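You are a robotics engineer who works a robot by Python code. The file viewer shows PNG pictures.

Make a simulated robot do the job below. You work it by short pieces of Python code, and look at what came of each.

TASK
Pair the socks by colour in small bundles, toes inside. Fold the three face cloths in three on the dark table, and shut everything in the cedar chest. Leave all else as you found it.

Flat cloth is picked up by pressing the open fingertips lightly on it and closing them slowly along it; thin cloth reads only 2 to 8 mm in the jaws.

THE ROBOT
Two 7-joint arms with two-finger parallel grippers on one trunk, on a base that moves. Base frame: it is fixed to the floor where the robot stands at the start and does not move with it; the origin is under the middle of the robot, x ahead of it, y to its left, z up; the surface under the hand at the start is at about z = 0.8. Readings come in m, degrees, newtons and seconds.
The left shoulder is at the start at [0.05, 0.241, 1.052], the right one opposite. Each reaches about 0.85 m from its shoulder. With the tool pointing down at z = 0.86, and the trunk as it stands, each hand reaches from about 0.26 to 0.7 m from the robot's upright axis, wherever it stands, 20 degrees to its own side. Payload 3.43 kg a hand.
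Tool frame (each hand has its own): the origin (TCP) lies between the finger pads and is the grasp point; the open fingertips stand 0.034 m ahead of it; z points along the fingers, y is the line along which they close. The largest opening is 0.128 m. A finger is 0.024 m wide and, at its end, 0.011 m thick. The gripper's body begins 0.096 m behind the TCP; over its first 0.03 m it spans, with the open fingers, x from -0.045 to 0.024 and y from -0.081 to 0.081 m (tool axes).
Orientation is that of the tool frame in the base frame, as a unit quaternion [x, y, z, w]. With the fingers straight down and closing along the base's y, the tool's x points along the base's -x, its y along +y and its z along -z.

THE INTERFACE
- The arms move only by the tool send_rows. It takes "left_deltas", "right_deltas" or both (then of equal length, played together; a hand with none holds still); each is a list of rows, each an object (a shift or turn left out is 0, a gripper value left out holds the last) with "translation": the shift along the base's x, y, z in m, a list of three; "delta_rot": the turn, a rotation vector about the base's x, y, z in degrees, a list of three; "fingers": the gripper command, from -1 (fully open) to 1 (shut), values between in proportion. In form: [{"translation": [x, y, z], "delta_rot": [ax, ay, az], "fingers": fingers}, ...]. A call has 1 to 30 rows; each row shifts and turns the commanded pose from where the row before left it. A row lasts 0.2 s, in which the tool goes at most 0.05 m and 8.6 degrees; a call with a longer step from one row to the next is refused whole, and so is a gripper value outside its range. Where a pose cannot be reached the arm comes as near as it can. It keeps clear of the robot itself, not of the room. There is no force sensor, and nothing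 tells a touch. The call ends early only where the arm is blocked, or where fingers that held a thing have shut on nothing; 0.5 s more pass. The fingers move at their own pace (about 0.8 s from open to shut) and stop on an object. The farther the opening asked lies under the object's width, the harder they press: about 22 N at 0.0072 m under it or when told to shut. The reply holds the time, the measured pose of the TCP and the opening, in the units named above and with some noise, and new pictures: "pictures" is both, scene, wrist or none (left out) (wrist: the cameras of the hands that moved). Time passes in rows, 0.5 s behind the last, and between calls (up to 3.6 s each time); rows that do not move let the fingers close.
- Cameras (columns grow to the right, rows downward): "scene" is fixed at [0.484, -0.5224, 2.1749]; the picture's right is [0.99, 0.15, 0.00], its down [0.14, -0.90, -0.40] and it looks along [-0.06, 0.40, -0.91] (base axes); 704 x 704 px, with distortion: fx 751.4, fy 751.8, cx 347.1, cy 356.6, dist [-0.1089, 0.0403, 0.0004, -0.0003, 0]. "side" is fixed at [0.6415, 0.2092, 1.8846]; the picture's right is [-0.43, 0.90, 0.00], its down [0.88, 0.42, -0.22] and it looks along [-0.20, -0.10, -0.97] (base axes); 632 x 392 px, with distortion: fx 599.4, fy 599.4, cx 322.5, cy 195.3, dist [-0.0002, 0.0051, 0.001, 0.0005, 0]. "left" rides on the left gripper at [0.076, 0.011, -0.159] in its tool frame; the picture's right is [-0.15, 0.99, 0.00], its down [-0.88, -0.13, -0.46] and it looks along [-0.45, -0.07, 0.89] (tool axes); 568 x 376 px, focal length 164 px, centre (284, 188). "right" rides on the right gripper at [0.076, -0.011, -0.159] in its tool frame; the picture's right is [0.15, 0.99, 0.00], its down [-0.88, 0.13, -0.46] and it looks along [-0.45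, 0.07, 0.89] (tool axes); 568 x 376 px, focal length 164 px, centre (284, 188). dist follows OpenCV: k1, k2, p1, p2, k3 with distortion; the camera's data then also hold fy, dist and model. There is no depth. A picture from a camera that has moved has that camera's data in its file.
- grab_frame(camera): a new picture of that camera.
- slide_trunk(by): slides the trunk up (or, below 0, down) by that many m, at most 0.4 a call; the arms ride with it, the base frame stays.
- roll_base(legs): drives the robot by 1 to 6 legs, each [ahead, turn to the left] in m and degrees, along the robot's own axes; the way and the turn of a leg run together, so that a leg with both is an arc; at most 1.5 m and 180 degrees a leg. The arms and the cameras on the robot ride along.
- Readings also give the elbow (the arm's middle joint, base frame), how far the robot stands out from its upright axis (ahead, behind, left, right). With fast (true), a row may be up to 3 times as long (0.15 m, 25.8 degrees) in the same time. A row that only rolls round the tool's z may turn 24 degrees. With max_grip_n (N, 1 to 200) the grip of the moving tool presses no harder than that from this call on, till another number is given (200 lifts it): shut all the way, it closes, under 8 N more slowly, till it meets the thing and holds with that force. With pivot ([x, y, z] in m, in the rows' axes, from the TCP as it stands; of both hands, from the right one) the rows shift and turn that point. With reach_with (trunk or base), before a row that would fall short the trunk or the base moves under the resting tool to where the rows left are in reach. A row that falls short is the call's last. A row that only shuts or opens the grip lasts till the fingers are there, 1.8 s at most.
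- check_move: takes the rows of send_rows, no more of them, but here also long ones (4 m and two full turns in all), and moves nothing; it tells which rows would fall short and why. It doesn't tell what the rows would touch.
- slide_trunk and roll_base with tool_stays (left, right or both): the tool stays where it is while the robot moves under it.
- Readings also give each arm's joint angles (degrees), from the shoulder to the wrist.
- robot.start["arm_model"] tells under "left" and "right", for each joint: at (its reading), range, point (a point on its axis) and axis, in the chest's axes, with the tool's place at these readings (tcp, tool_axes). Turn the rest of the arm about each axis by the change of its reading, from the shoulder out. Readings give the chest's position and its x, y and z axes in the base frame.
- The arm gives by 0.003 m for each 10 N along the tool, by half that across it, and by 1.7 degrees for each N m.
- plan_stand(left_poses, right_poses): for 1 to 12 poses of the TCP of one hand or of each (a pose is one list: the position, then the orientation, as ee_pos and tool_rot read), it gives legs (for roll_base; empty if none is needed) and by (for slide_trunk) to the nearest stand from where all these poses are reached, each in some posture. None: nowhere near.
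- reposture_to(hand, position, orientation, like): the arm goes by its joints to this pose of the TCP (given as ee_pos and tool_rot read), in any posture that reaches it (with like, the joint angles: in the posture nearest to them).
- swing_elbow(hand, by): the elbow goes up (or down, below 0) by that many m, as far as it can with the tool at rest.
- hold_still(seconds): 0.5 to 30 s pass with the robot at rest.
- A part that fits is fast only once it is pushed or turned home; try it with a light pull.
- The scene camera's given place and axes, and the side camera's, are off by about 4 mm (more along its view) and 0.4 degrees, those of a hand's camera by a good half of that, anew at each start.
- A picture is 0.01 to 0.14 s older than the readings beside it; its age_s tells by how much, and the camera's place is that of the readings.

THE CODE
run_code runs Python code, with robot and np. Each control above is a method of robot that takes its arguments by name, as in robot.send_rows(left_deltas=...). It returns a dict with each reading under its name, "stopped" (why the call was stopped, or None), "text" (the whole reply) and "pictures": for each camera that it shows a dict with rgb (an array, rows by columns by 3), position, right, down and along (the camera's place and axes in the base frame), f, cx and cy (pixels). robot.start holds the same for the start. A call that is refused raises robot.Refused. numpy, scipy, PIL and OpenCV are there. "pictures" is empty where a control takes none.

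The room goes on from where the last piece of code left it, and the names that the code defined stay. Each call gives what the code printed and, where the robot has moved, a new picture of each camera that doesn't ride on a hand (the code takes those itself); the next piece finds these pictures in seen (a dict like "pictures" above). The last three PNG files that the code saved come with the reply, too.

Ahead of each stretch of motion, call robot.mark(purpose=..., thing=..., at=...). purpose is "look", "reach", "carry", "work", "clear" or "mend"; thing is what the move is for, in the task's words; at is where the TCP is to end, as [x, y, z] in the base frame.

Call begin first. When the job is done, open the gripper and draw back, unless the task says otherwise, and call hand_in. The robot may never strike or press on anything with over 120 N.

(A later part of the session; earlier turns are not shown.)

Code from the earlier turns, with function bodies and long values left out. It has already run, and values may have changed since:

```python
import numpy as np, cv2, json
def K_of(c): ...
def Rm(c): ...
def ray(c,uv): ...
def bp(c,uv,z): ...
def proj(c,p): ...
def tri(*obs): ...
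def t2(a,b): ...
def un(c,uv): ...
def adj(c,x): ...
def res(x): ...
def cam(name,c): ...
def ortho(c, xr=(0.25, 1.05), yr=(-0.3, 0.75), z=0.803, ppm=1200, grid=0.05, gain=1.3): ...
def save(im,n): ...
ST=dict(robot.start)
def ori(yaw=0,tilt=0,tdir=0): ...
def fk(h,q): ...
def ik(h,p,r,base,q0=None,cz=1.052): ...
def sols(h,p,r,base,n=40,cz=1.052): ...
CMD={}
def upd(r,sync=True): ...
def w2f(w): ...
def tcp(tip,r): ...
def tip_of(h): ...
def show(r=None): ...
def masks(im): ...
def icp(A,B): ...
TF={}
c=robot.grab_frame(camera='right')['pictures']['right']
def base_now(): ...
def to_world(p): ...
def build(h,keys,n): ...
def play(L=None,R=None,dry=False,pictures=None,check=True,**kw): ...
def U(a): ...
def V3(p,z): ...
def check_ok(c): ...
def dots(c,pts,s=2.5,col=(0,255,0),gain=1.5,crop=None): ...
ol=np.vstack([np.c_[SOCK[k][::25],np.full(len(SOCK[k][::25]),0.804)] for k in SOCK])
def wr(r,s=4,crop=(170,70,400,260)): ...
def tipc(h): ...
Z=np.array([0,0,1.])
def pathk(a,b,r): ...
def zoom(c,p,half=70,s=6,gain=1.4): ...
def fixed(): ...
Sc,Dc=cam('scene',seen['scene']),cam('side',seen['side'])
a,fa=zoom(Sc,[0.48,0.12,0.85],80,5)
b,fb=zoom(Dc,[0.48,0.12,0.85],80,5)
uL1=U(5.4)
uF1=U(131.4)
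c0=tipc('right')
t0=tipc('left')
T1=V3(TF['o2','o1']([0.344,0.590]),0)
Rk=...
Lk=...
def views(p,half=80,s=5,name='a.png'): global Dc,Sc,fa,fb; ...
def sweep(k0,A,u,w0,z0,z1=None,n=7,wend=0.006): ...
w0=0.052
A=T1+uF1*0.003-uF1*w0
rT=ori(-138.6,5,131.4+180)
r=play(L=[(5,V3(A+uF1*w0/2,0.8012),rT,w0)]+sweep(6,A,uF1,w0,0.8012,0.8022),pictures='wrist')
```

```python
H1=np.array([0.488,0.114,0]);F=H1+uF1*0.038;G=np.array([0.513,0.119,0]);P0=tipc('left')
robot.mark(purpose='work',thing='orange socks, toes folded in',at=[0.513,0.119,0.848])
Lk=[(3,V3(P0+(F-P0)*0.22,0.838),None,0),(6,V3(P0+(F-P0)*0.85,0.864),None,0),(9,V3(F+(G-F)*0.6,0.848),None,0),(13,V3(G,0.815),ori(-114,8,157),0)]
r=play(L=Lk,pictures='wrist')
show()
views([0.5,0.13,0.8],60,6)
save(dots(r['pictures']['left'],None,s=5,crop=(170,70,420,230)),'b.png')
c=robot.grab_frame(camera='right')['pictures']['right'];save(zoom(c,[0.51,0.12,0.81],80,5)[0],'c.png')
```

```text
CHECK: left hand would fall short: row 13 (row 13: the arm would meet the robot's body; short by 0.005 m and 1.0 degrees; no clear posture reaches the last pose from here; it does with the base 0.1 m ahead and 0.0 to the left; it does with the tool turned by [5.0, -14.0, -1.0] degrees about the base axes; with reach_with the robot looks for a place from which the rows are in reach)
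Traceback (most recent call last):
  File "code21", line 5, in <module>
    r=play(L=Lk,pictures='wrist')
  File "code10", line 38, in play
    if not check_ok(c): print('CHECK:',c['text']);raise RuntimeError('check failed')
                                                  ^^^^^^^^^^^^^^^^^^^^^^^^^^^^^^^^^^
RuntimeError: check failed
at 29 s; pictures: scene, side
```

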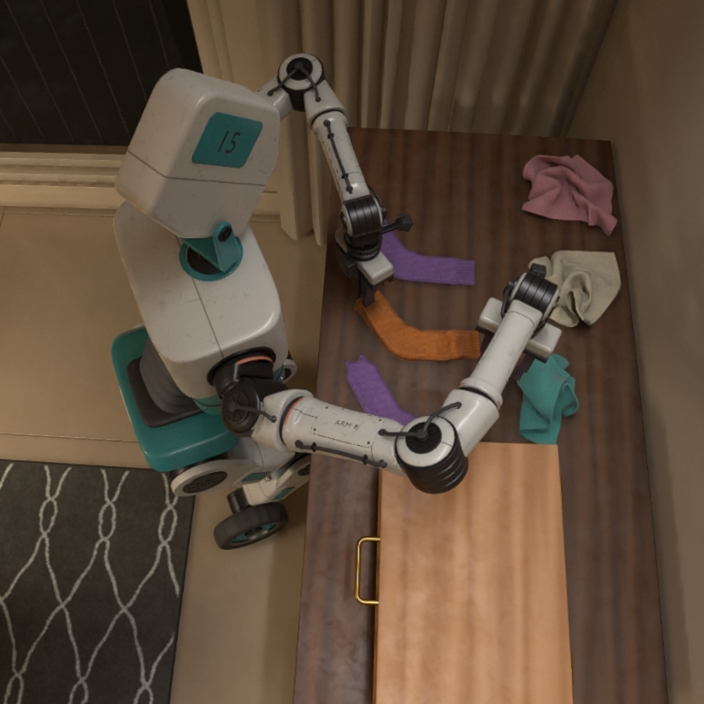

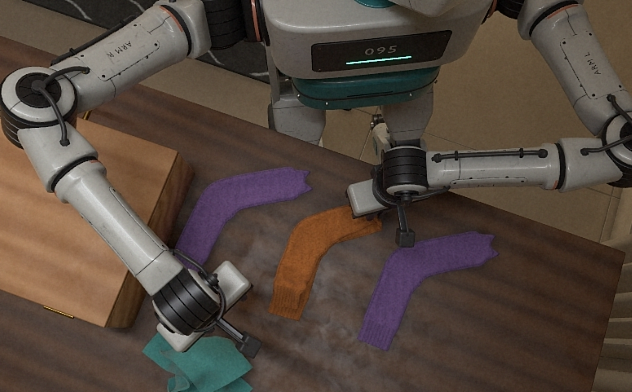

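```python
Lk[-1]=(13,V3(G,0.815),ori(-114,0,157),0)
r=play(L=Lk,pictures='wrist')
show()
views([0.5,0.13,0.8],60,6)
save(dots(r['pictures']['left'],None,s=5,crop=(170,70,420,230)),'b.png')
c=robot.grab_frame(camera='right')['pictures']['right'];save(zoom(c,[0.51,0.12,0.81],80,5)[0],'c.png')
```

```text
left tip [0.5142 0.1192 0.8146] w 0.0065 err mm [ 1.2  0.3 -0.4] q [102. -11. -97.  76. 103. -84. -60.] elb [0.322, 0.35, 1.11]
right tip [0.6803 0.0496 0.9001] w 0.0595 err mm [ 0.3 -0.5  0.1] q [ 128.   45. -124.   90.  -64.   85.   -2.] elb [0.553, -0.222, 1.186]
t 31.6 stopped None base [0.1148, 0.0308, 32.2] chest [0.114, 0.0323, 1.0515]
at 32 s; pictures: scene, side, a.png, b.png, c.png
```

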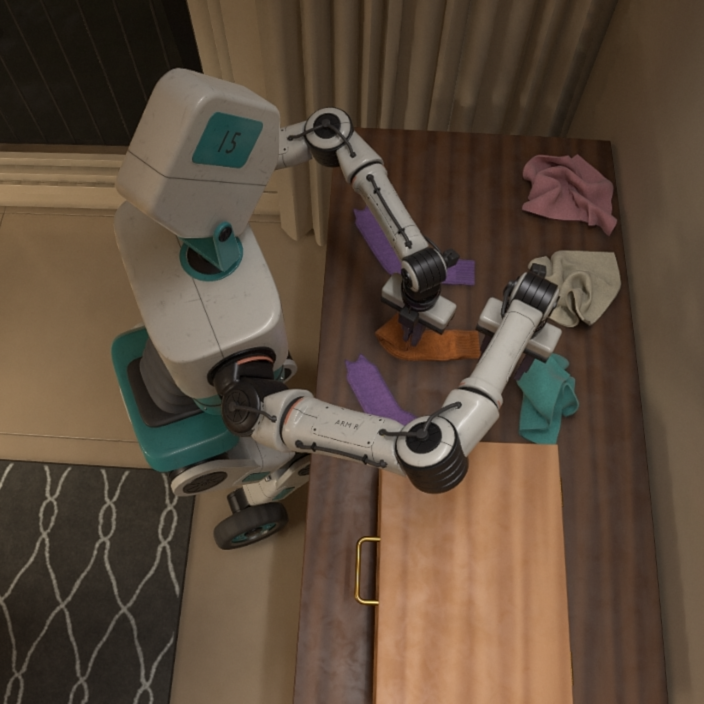

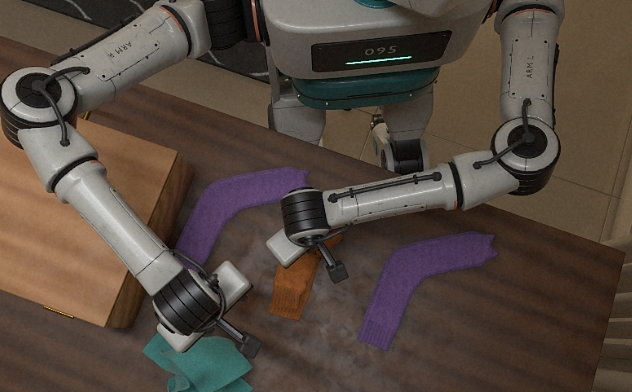

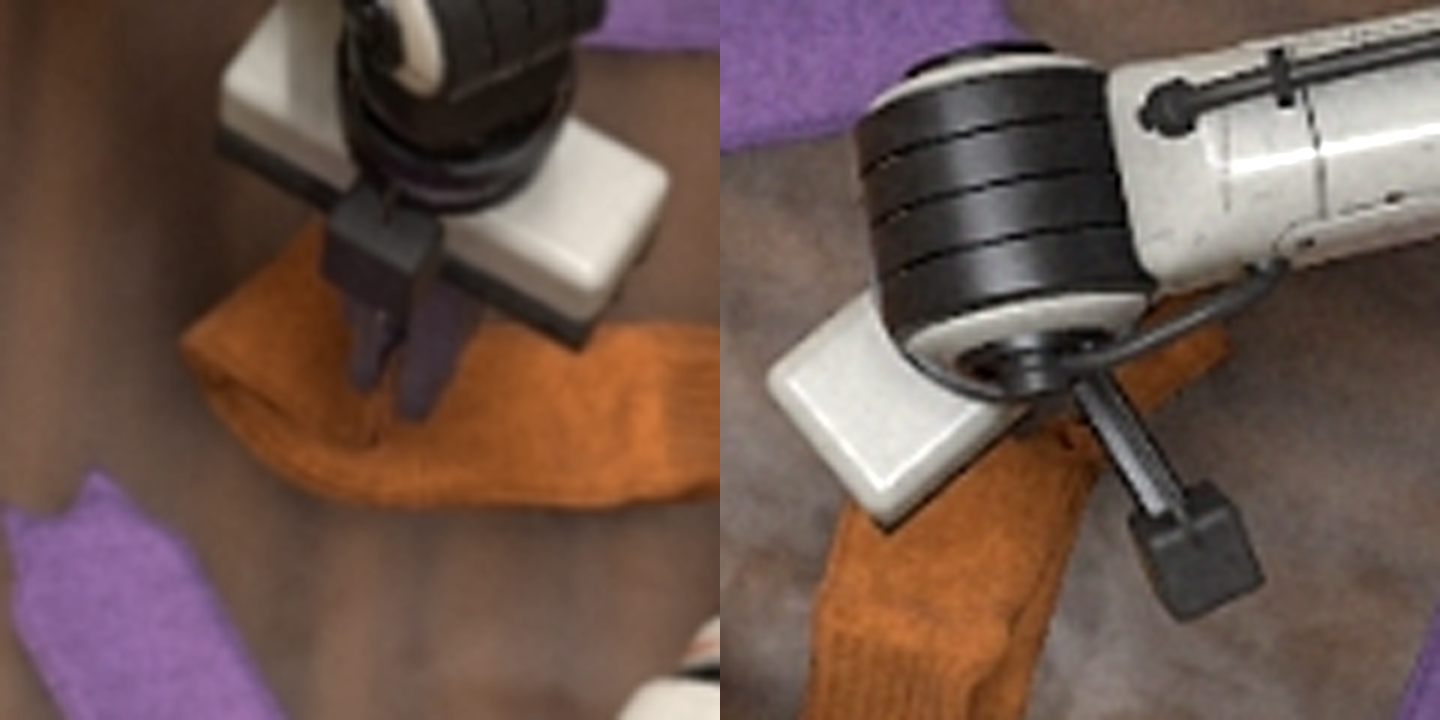

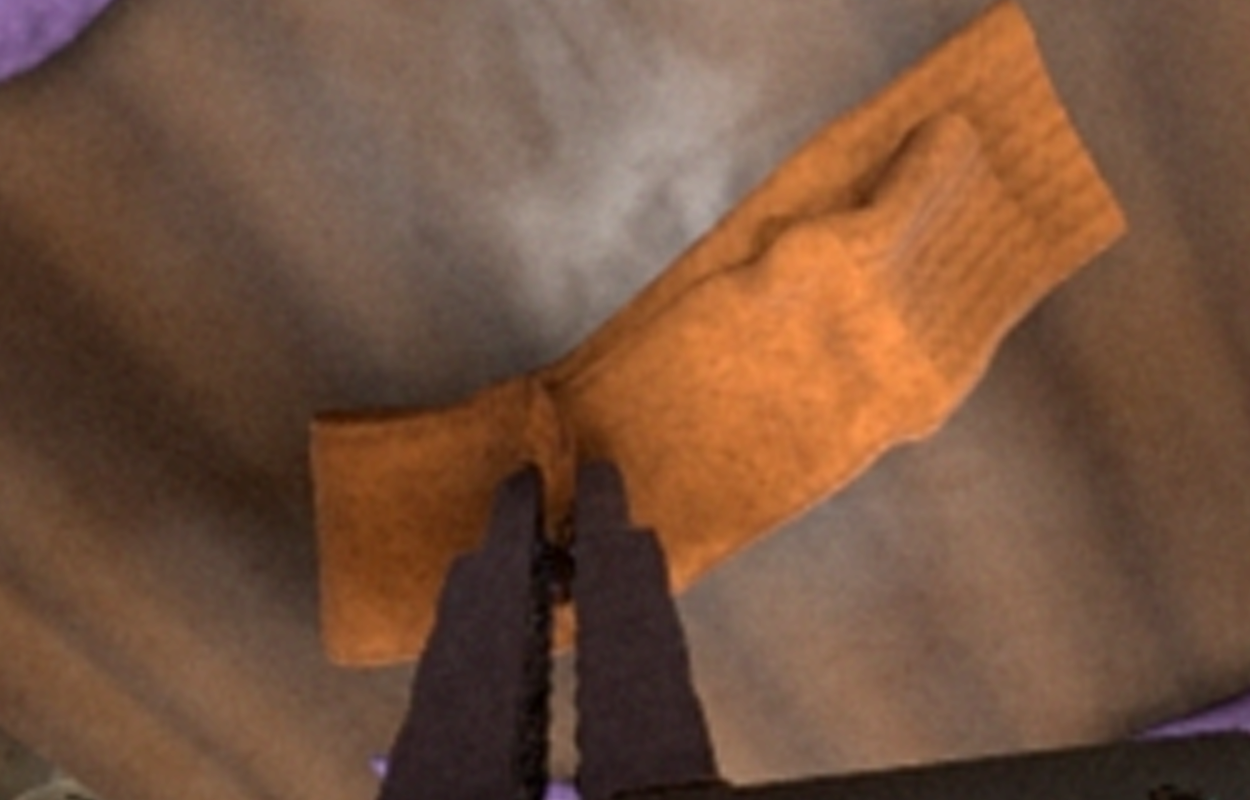

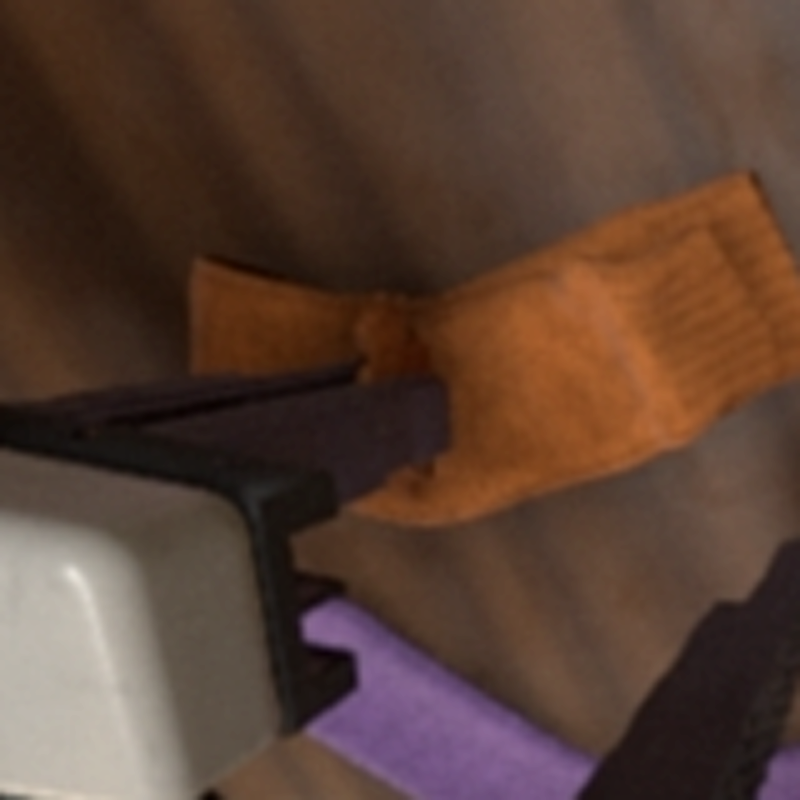

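```python
lc=r['pictures']['left']
def cp(c,xy,crop,s,z): return bp(c,np.array(crop[:2])+(np.array(xy)+.5)/s-.5,z)
print('fold',cp(lc,(312,418),(170,70),5,.81),cp(lc,(328,663),(170,70),5,.81),'cuff',cp(lc,(1015,0),(170,70),5,.802),cp(lc,(1128,230),(170,70),5,.802))
robot.mark(purpose='clear',thing='orange socks',at=[0.41,0.27,0.95])
g=tipc('left');d=U(-24)
Lk=[(1,g,None,0.012),(4,g,None,0.03),(7,g+Z*0.05+U(150)*0.004,CMD['left'][1],None),(17,np.array([0.40,0.27,0.92]),ori(-60,8,-50),0.046)]
Rk=[(8,tipc('right'),CMD['right'][1],None),(17,np.array([0.637,0.12,0.845]),ori(-84.6,5,185.4),0.044)]
r=play(L=Lk,R=Rk,pictures='wrist')
show()
views([0.53,0.13,0.8],60,6)
save(zoom(r['pictures']['right'],[0.55,0.12,0.81],110,4.5)[0],'b.png')
```

```text
fold [0.474  0.1735 0.81  ] [0.4314 0.1172 0.81  ] cuff [0.6503 0.1622 0.802 ] [0.658  0.1058 0.802 ]
left tip [0.4009 0.2705 0.9202] w 0.0466 err mm [0.8 0.6 0.2] q [115.  31. -92. 112. 114. -84. -10.] elb [0.169, 0.517, 1.168]
right tip [0.6375 0.1195 0.8453] w 0.0445 err mm [ 0.3 -0.4  0.3] q [ 117.   35. -119.   88.  -63.   81.  -20.] elb [0.573, -0.161, 1.164]
t 36.7 stopped None base [0.1148, 0.0308, 32.2] chest [0.114, 0.0324, 1.0525]
at 37 s; pictures: scene, side, a.png, b.png
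```

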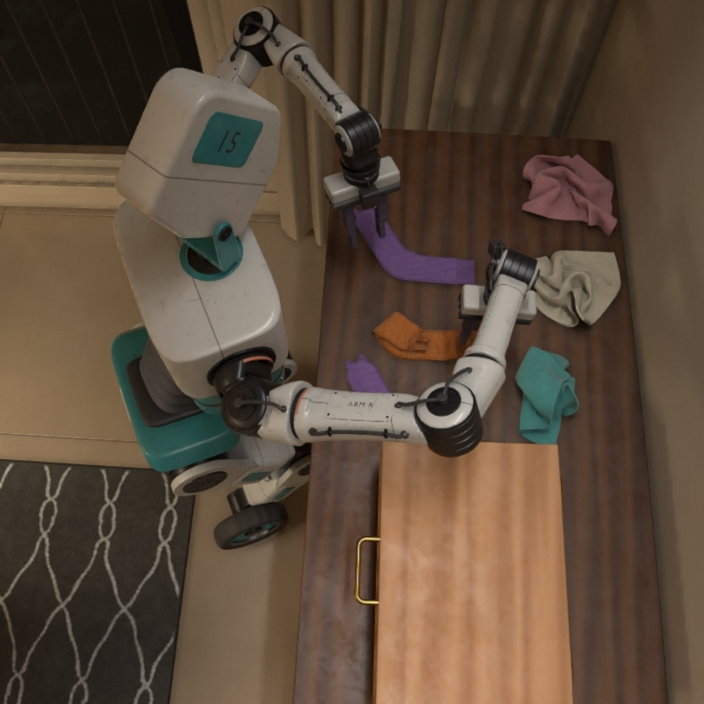

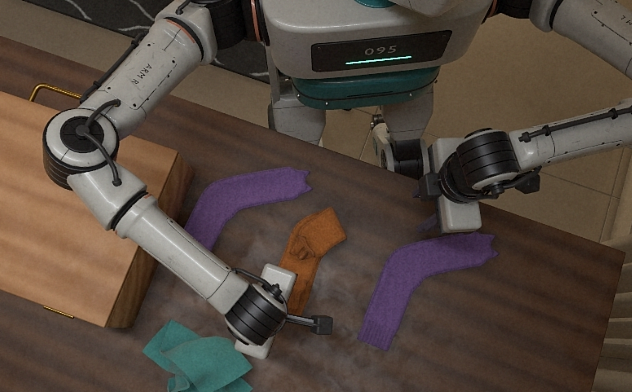

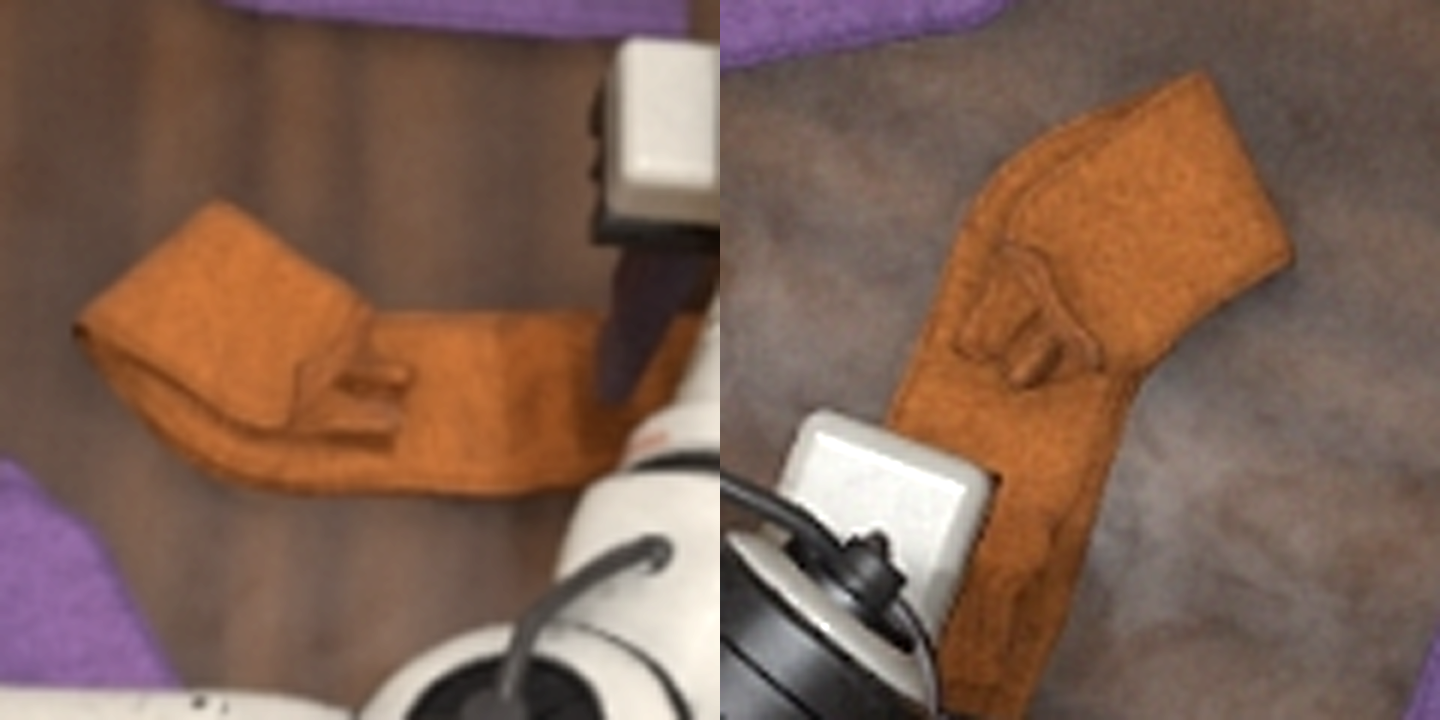

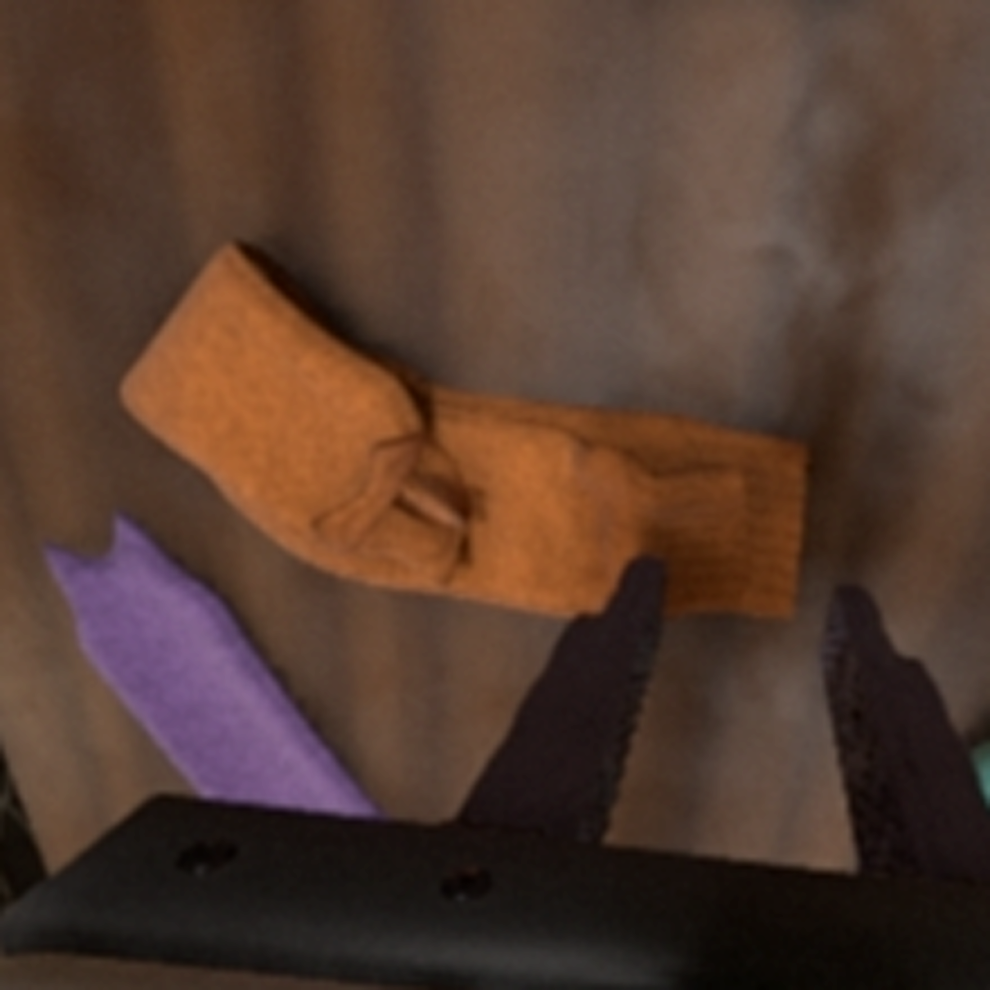

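```python
rc=r['pictures']['right']
save(np.hstack([ortho(c_,(0.40,0.68),(0.05,0.22),z=0.808,ppm=2800,grid=0.02) for c_ in(Dc,rc)]),'a.png')
```

```text
at 37 s; pictures: a.png
```

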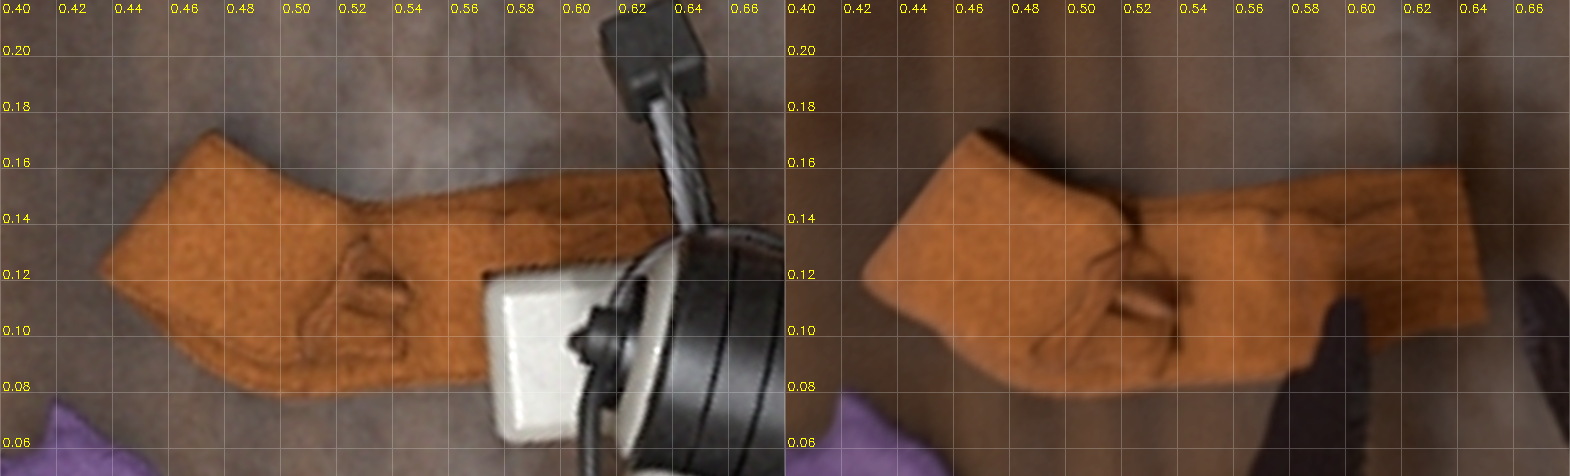

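```python
u2=U(141);E=np.array([0.453,0.147,0]);w0=0.044;A=E+u2*0.004-u2*w0
r2=ori(-129,10,-39)
robot.mark(purpose='reach',thing='orange socks, folded end',at=tcp(V3(A,0.806),r2).tolist())
Rk=[(5,np.array([0.54,0.125,0.862]),None,w0),(9,V3(A+u2*w0/2,0.835),r2,w0),(12,V3(A+u2*w0/2,0.8035),r2,w0)]+sweep(13,A,u2,w0,0.8035,0.8062,n=6,wend=0.010)
Lk=[(7,np.array([0.33,0.39,0.92]),None,None)]
r=play(L=Lk,R=Rk,pictures='wrist')
show()
views([0.5,0.13,0.8],60,6)
save(dots(r['pictures']['right'],None,s=5,crop=(190,70,420,230)),'b.png')
```

```text
left tip [0.3304 0.3899 0.9197] w 0.0466 err mm [ 0.2 -0.1 -0.3] q [116.  56. -93. 119. 114. -91. -27.] elb [0.047, 0.563, 1.133]
right tip [0.4802 0.1244 0.8071] w 0.0075 err mm [-0.1 -0.5  0.9] q [ 130.   17. -126.  120.  -67.   64.   65.] elb [0.525, -0.084, 1.236]
t 42.0 stopped None base [0.1148, 0.0308, 32.2] chest [0.1139, 0.0324, 1.0515]
at 42 s; pictures: scene, side, a.png, b.png
```

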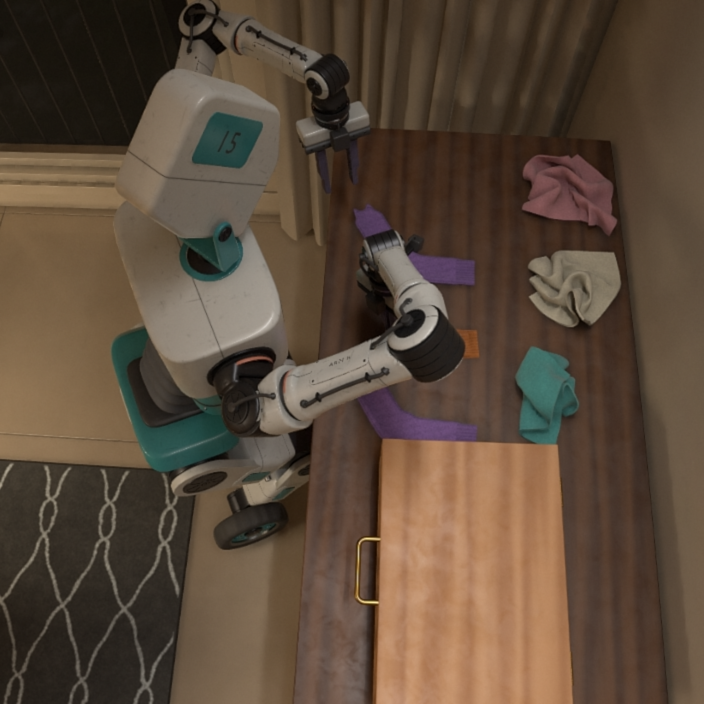

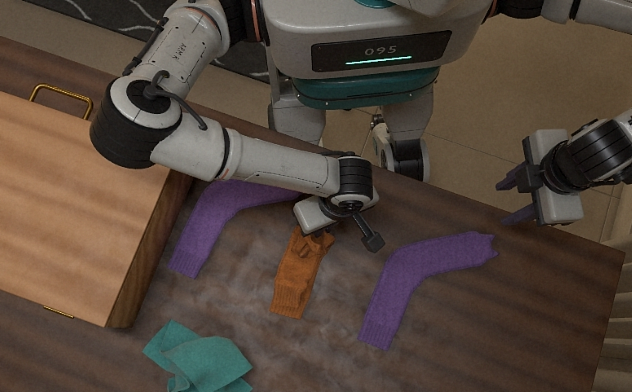

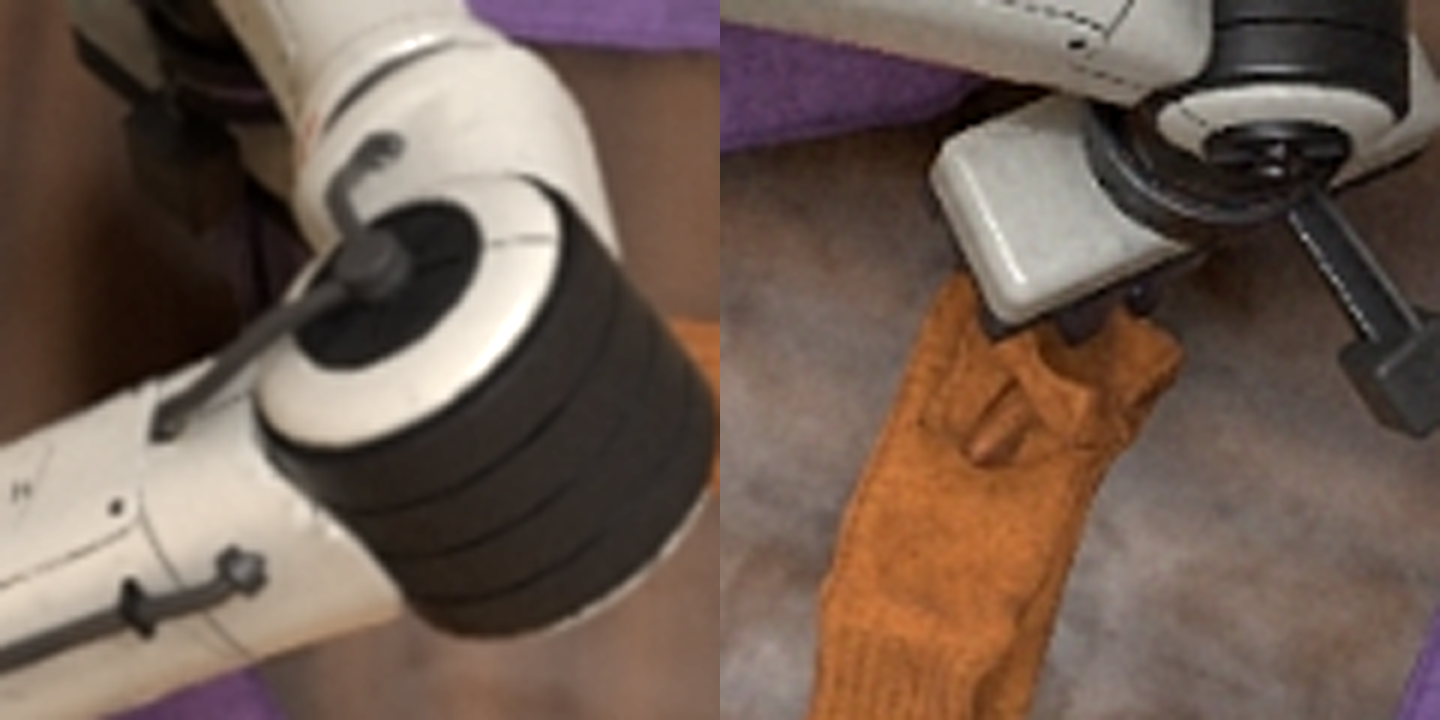

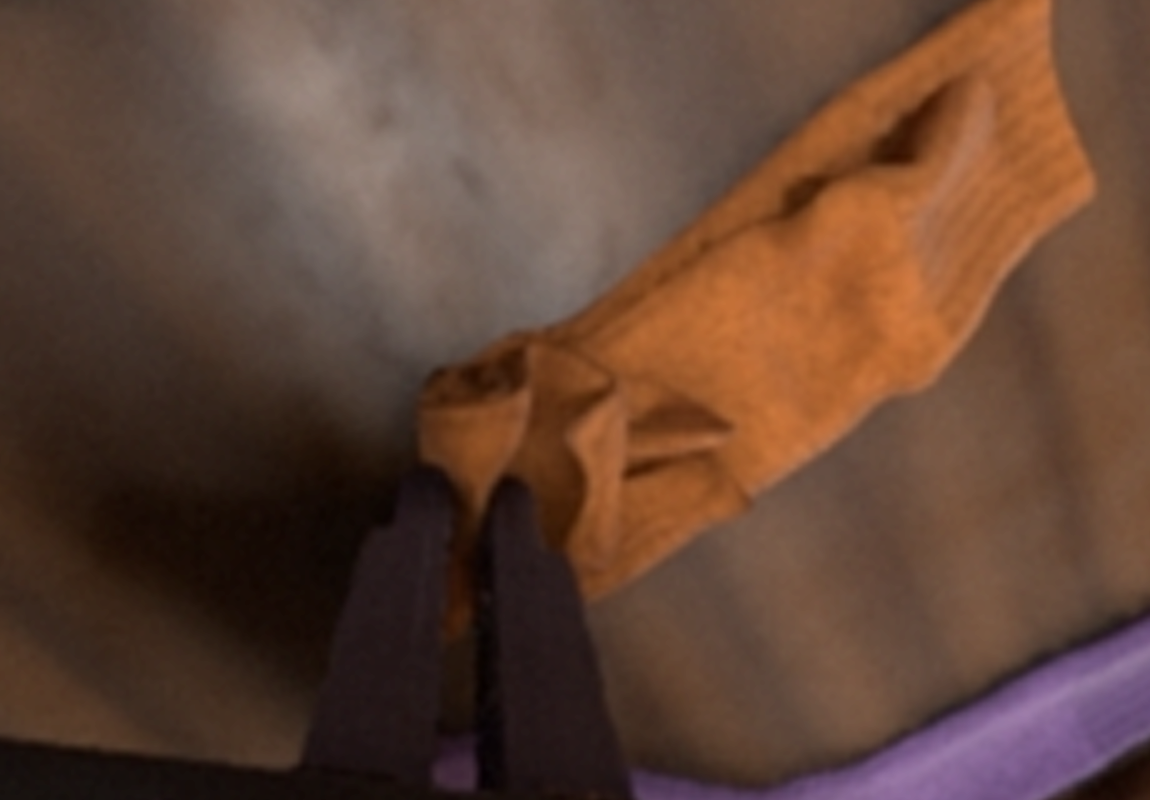

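```python
robot.mark(purpose='work',thing='orange socks, rolled over the toes',at=[0.555,0.117,0.855])
Rk=[(3,np.array([0.488,0.121,0.830]),None,0),(6,np.array([0.512,0.118,0.843]),None,0),(11,np.array([0.541,0.117,0.826]),ori(-92,35,180),0)]
r=play(R=Rk,pictures='wrist')
show()
views([0.53,0.13,0.8],60,6)
save(dots(r['pictures']['right'],None,s=5,crop=(190,70,420,230)),'b.png')
c=robot.grab_frame(camera='left')['pictures']['left'];print(proj(c,[0.53,0.12,0.81]))
```

```text
left tip [0.3306 0.3898 0.9197] w 0.0466 err mm [ 0.4 -0.2 -0.3] q [116.  56. -93. 119. 114. -91. -27.] elb [0.048, 0.563, 1.133]
right tip [0.541  0.1159 0.8262] w 0.0071 err mm [ 0.1 -1.2  0.1] q [ 105.   36. -115.   81.  -42.   89.  -20.] elb [0.588, -0.158, 1.111]
t 44.5 stopped None base [0.1148, 0.0308, 32.2] chest [0.114, 0.0324, 1.0511]
[310.4098 249.5325]
at 45 s; pictures: scene, side, a.png, b.png
```

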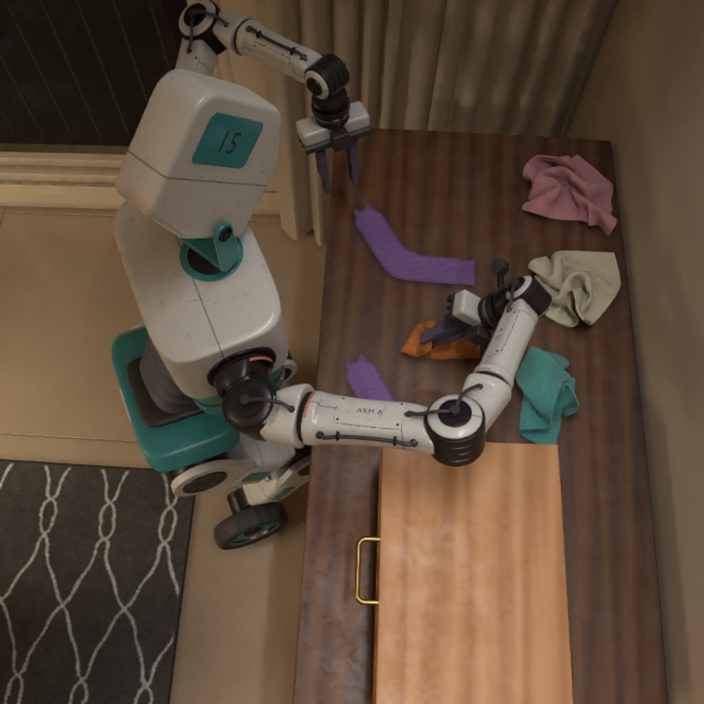

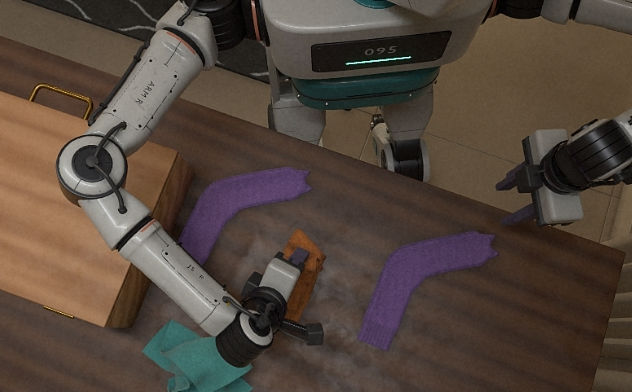

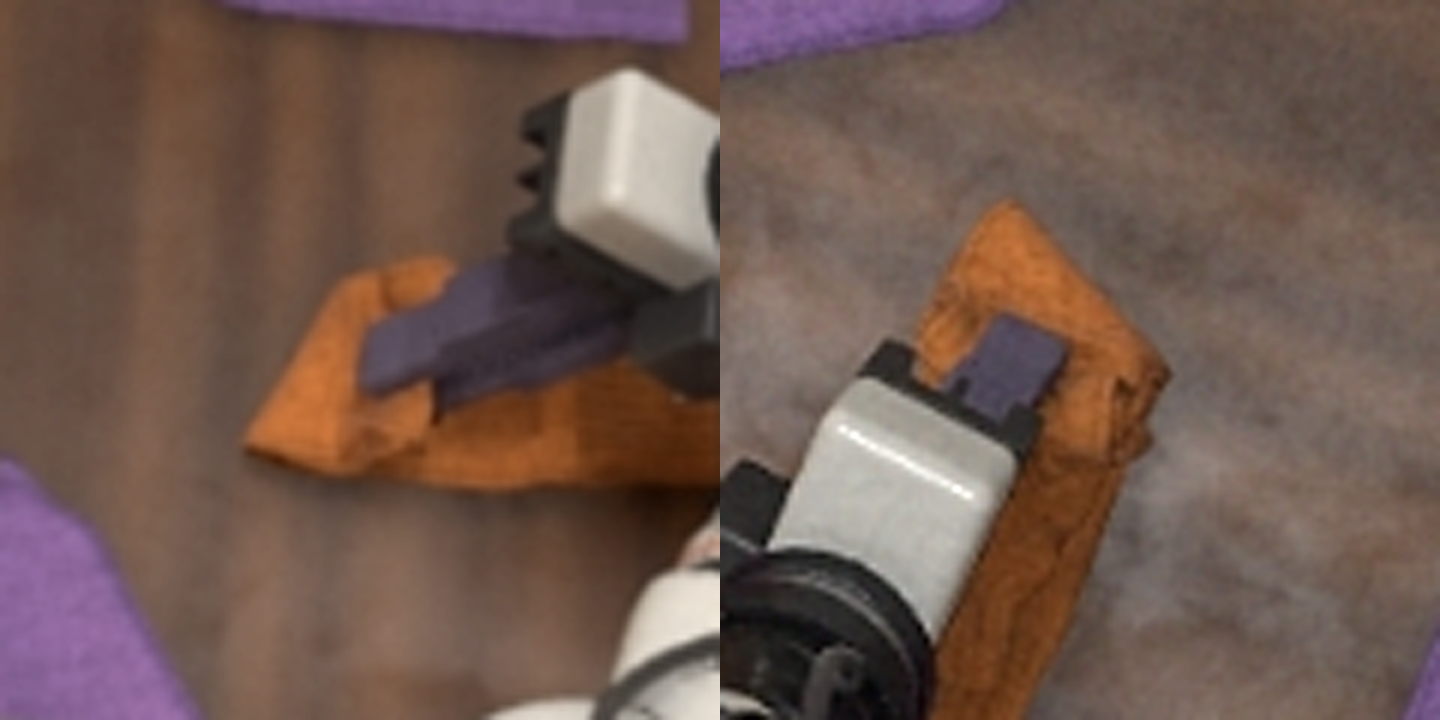

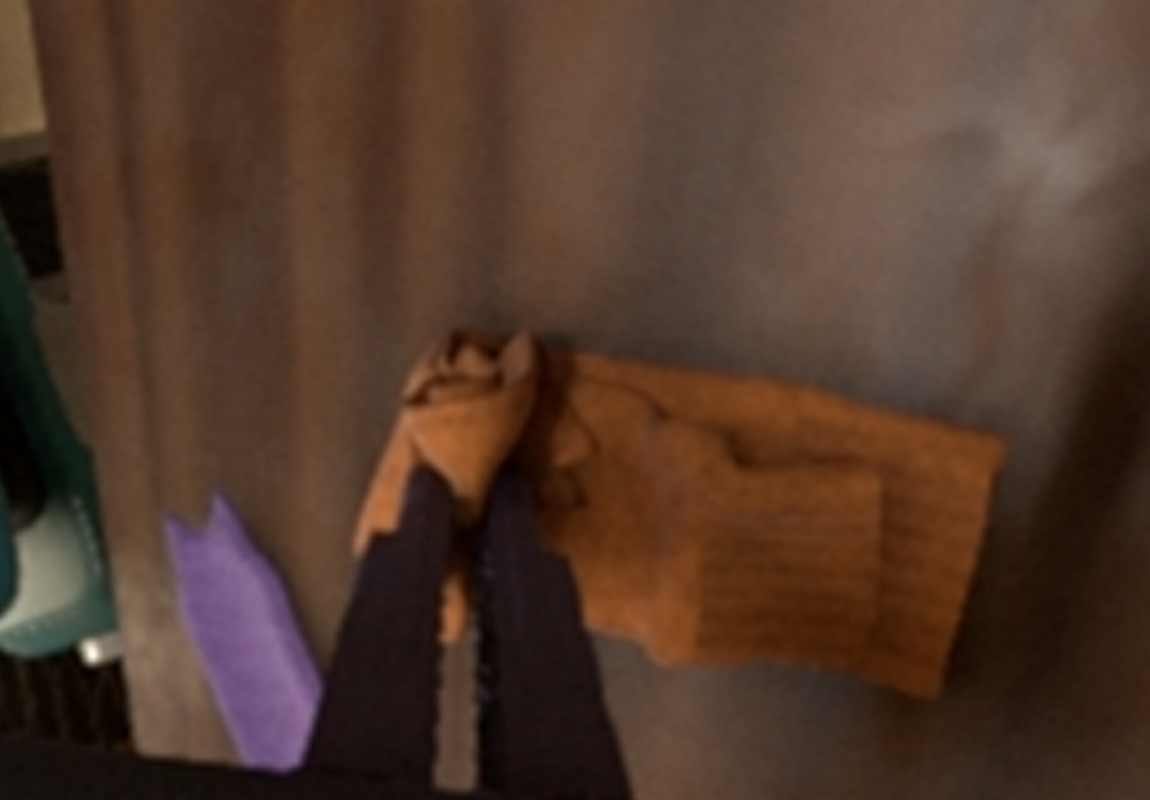

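```python
rr=CMD['right'][1];up=np.array([-np.cos(np.radians(35)),0,np.sin(np.radians(35))]);back=-rr.apply([0,0,1])
g=np.array([0.552,0.118,0.821])
Rk=[(2,g,rr,0),(3,g,None,0.014),(5,g+up*0.006,None,0.028),(8,g+up*0.006+back*0.03+np.array([0.012,0,0]),rr,0.03),(15,np.array([0.636,0.131,0.838]),ori(-84,6,186),0.042)]
r=play(R=Rk,pictures='wrist')
show()
views([0.55,0.13,0.8],60,6)
rc=r['pictures']['right']
save(np.hstack([ortho(c_,(0.44,0.70),(0.05,0.22),z=0.806,ppm=3000,grid=0.02) for c_ in(Sc,rc)]),'b.png')
```

```text
left tip [0.3306 0.3898 0.9197] w 0.0466 err mm [ 0.4 -0.2 -0.3] q [116.  56. -93. 119. 114. -91. -27.] elb [0.047, 0.563, 1.133]
right tip [0.6359 0.1302 0.8379] w 0.0415 err mm [-0.  -0.7 -0.1] q [ 115.   33. -118.   85.  -62.   82.  -21.] elb [0.576, -0.149, 1.155]
t 48.1 stopped None base [0.1148, 0.0308, 32.2] chest [0.114, 0.0323, 1.0521]
at 48 s; pictures: scene, side, a.png, b.png
```

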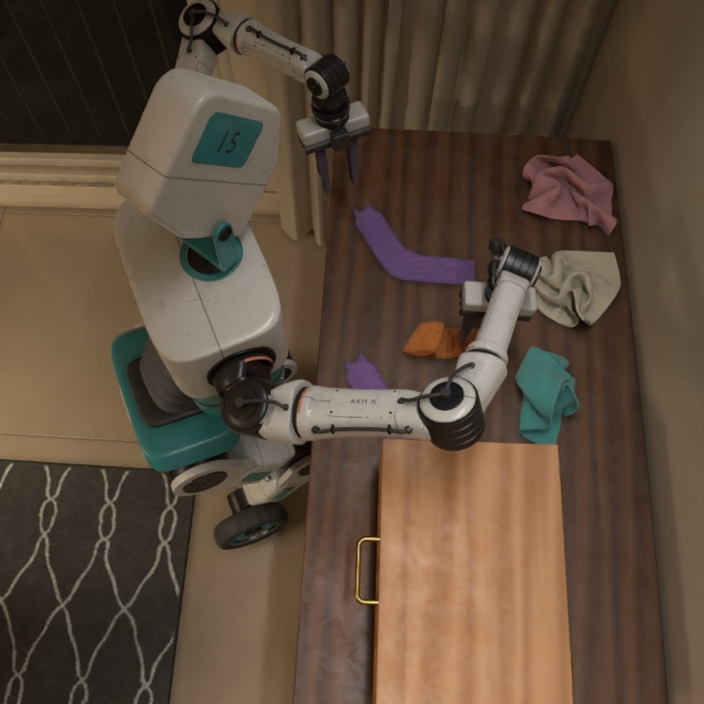

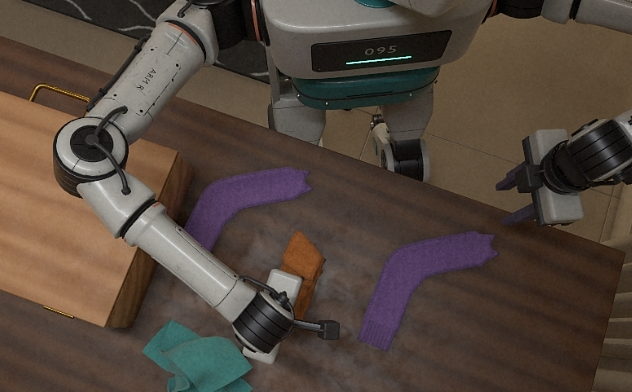

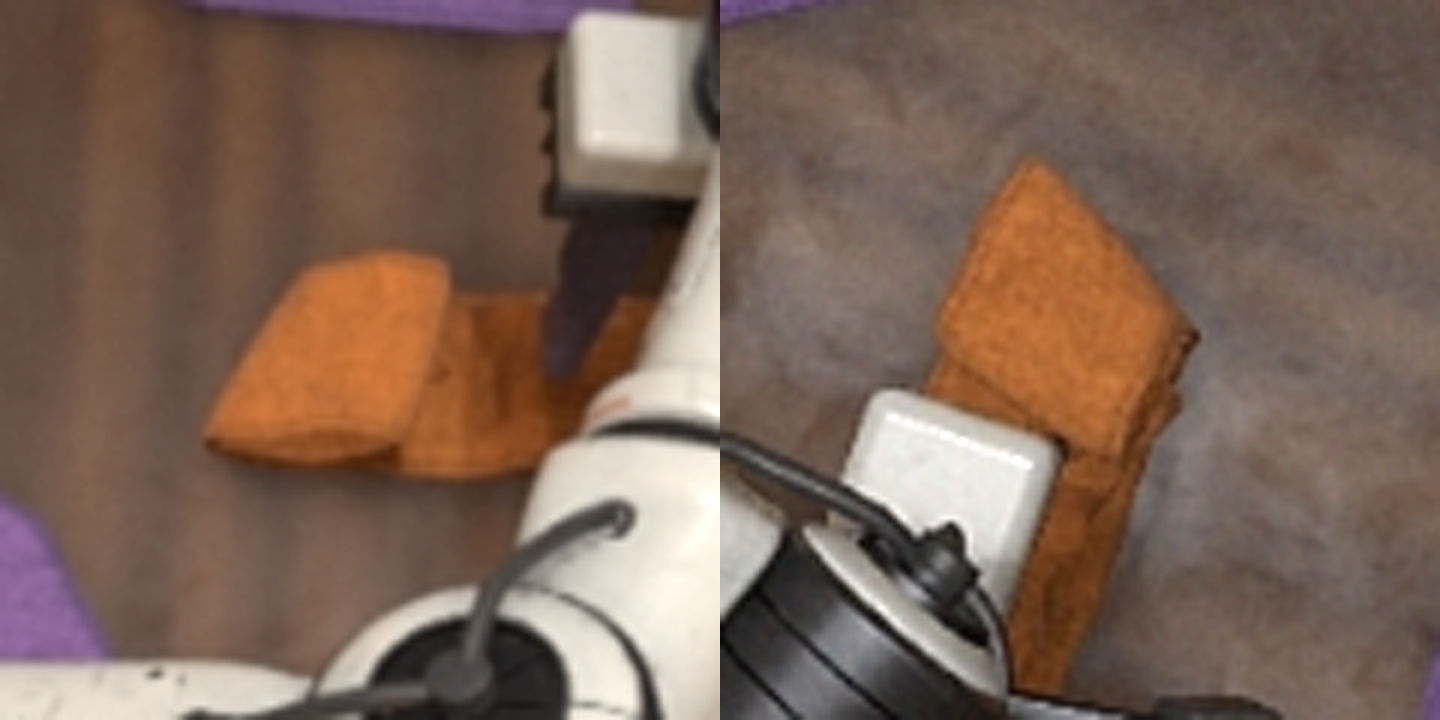

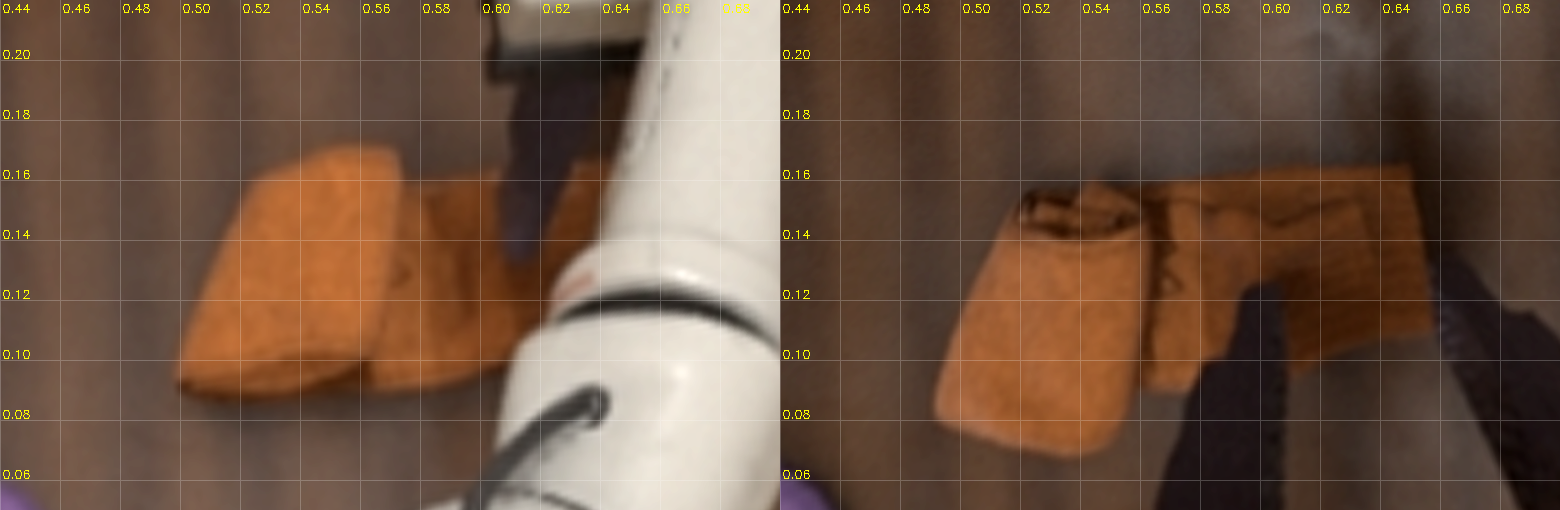

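```python
u3=U(7);E=np.array([0.655,0.136,0]);w0=0.042;A=E+u3*0.004-u3*w0
r3=ori(-83,6,187)
robot.mark(purpose='reach',thing='orange socks, cuffs',at=tcp(V3(A,0.803),r3).tolist())
Rk=[(3,V3(A+u3*w0/2,0.8014),r3,w0)]+sweep(4,A,u3,w0,0.8014,0.8024,n=6,wend=0.006)
r=play(R=Rk,pictures='wrist');show()
a_=dots(r['pictures']['right'],None,s=4,crop=(190,70,390,230))
assert ST['right_width']>0.003
robot.mark(purpose='work',thing='orange socks, cuffs over the roll',at=[0.53,0.125,0.855])
Rk=[(3,np.array([0.612,0.130,0.832]),None,0),(6,np.array([0.582,0.127,0.850]),None,0),(10,np.array([0.545,0.123,0.832]),ori(-87,35,3),0)]
r=play(R=Rk,pictures='wrist');show()
save(np.hstack([a_,dots(r['pictures']['right'],None,s=4,crop=(190,70,390,230))]),'b.png')
views([0.55,0.13,0.8],60,6)
```

```text
left tip [0.3303 0.3898 0.9197] w 0.0466 err mm [ 0.1 -0.2 -0.3] q [116.  56. -93. 119. 114. -91. -27.] elb [0.047, 0.563, 1.133]
right tip [0.6202 0.1314 0.8041] w 0.0044 err mm [-0.1 -0.4  1.7] q [ 113.   34. -120.   90.  -64.   76.  -19.] elb [0.579, -0.148, 1.146]
t 50.9 stopped None base [0.1148, 0.0308, 32.2] chest [0.1139, 0.0324, 1.051]
left tip [0.3306 0.3898 0.9197] w 0.0466 err mm [ 0.4 -0.2 -0.3] q [116.  56. -93. 119. 114. -91. -27.] elb [0.047, 0.563, 1.133]
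right tip [0.5448 0.1228 0.8331] w 0.0041 err mm [-0.  -0.5  1.2] q [ 130.   17. -124.  133. -100.   75.   49.] elb [0.526, -0.086, 1.236]
t 53.5 stopped None base [0.1148, 0.0308, 32.2] chest [0.114, 0.0323, 1.052]
at 54 s; pictures: scene, side, b.png, a.png
```

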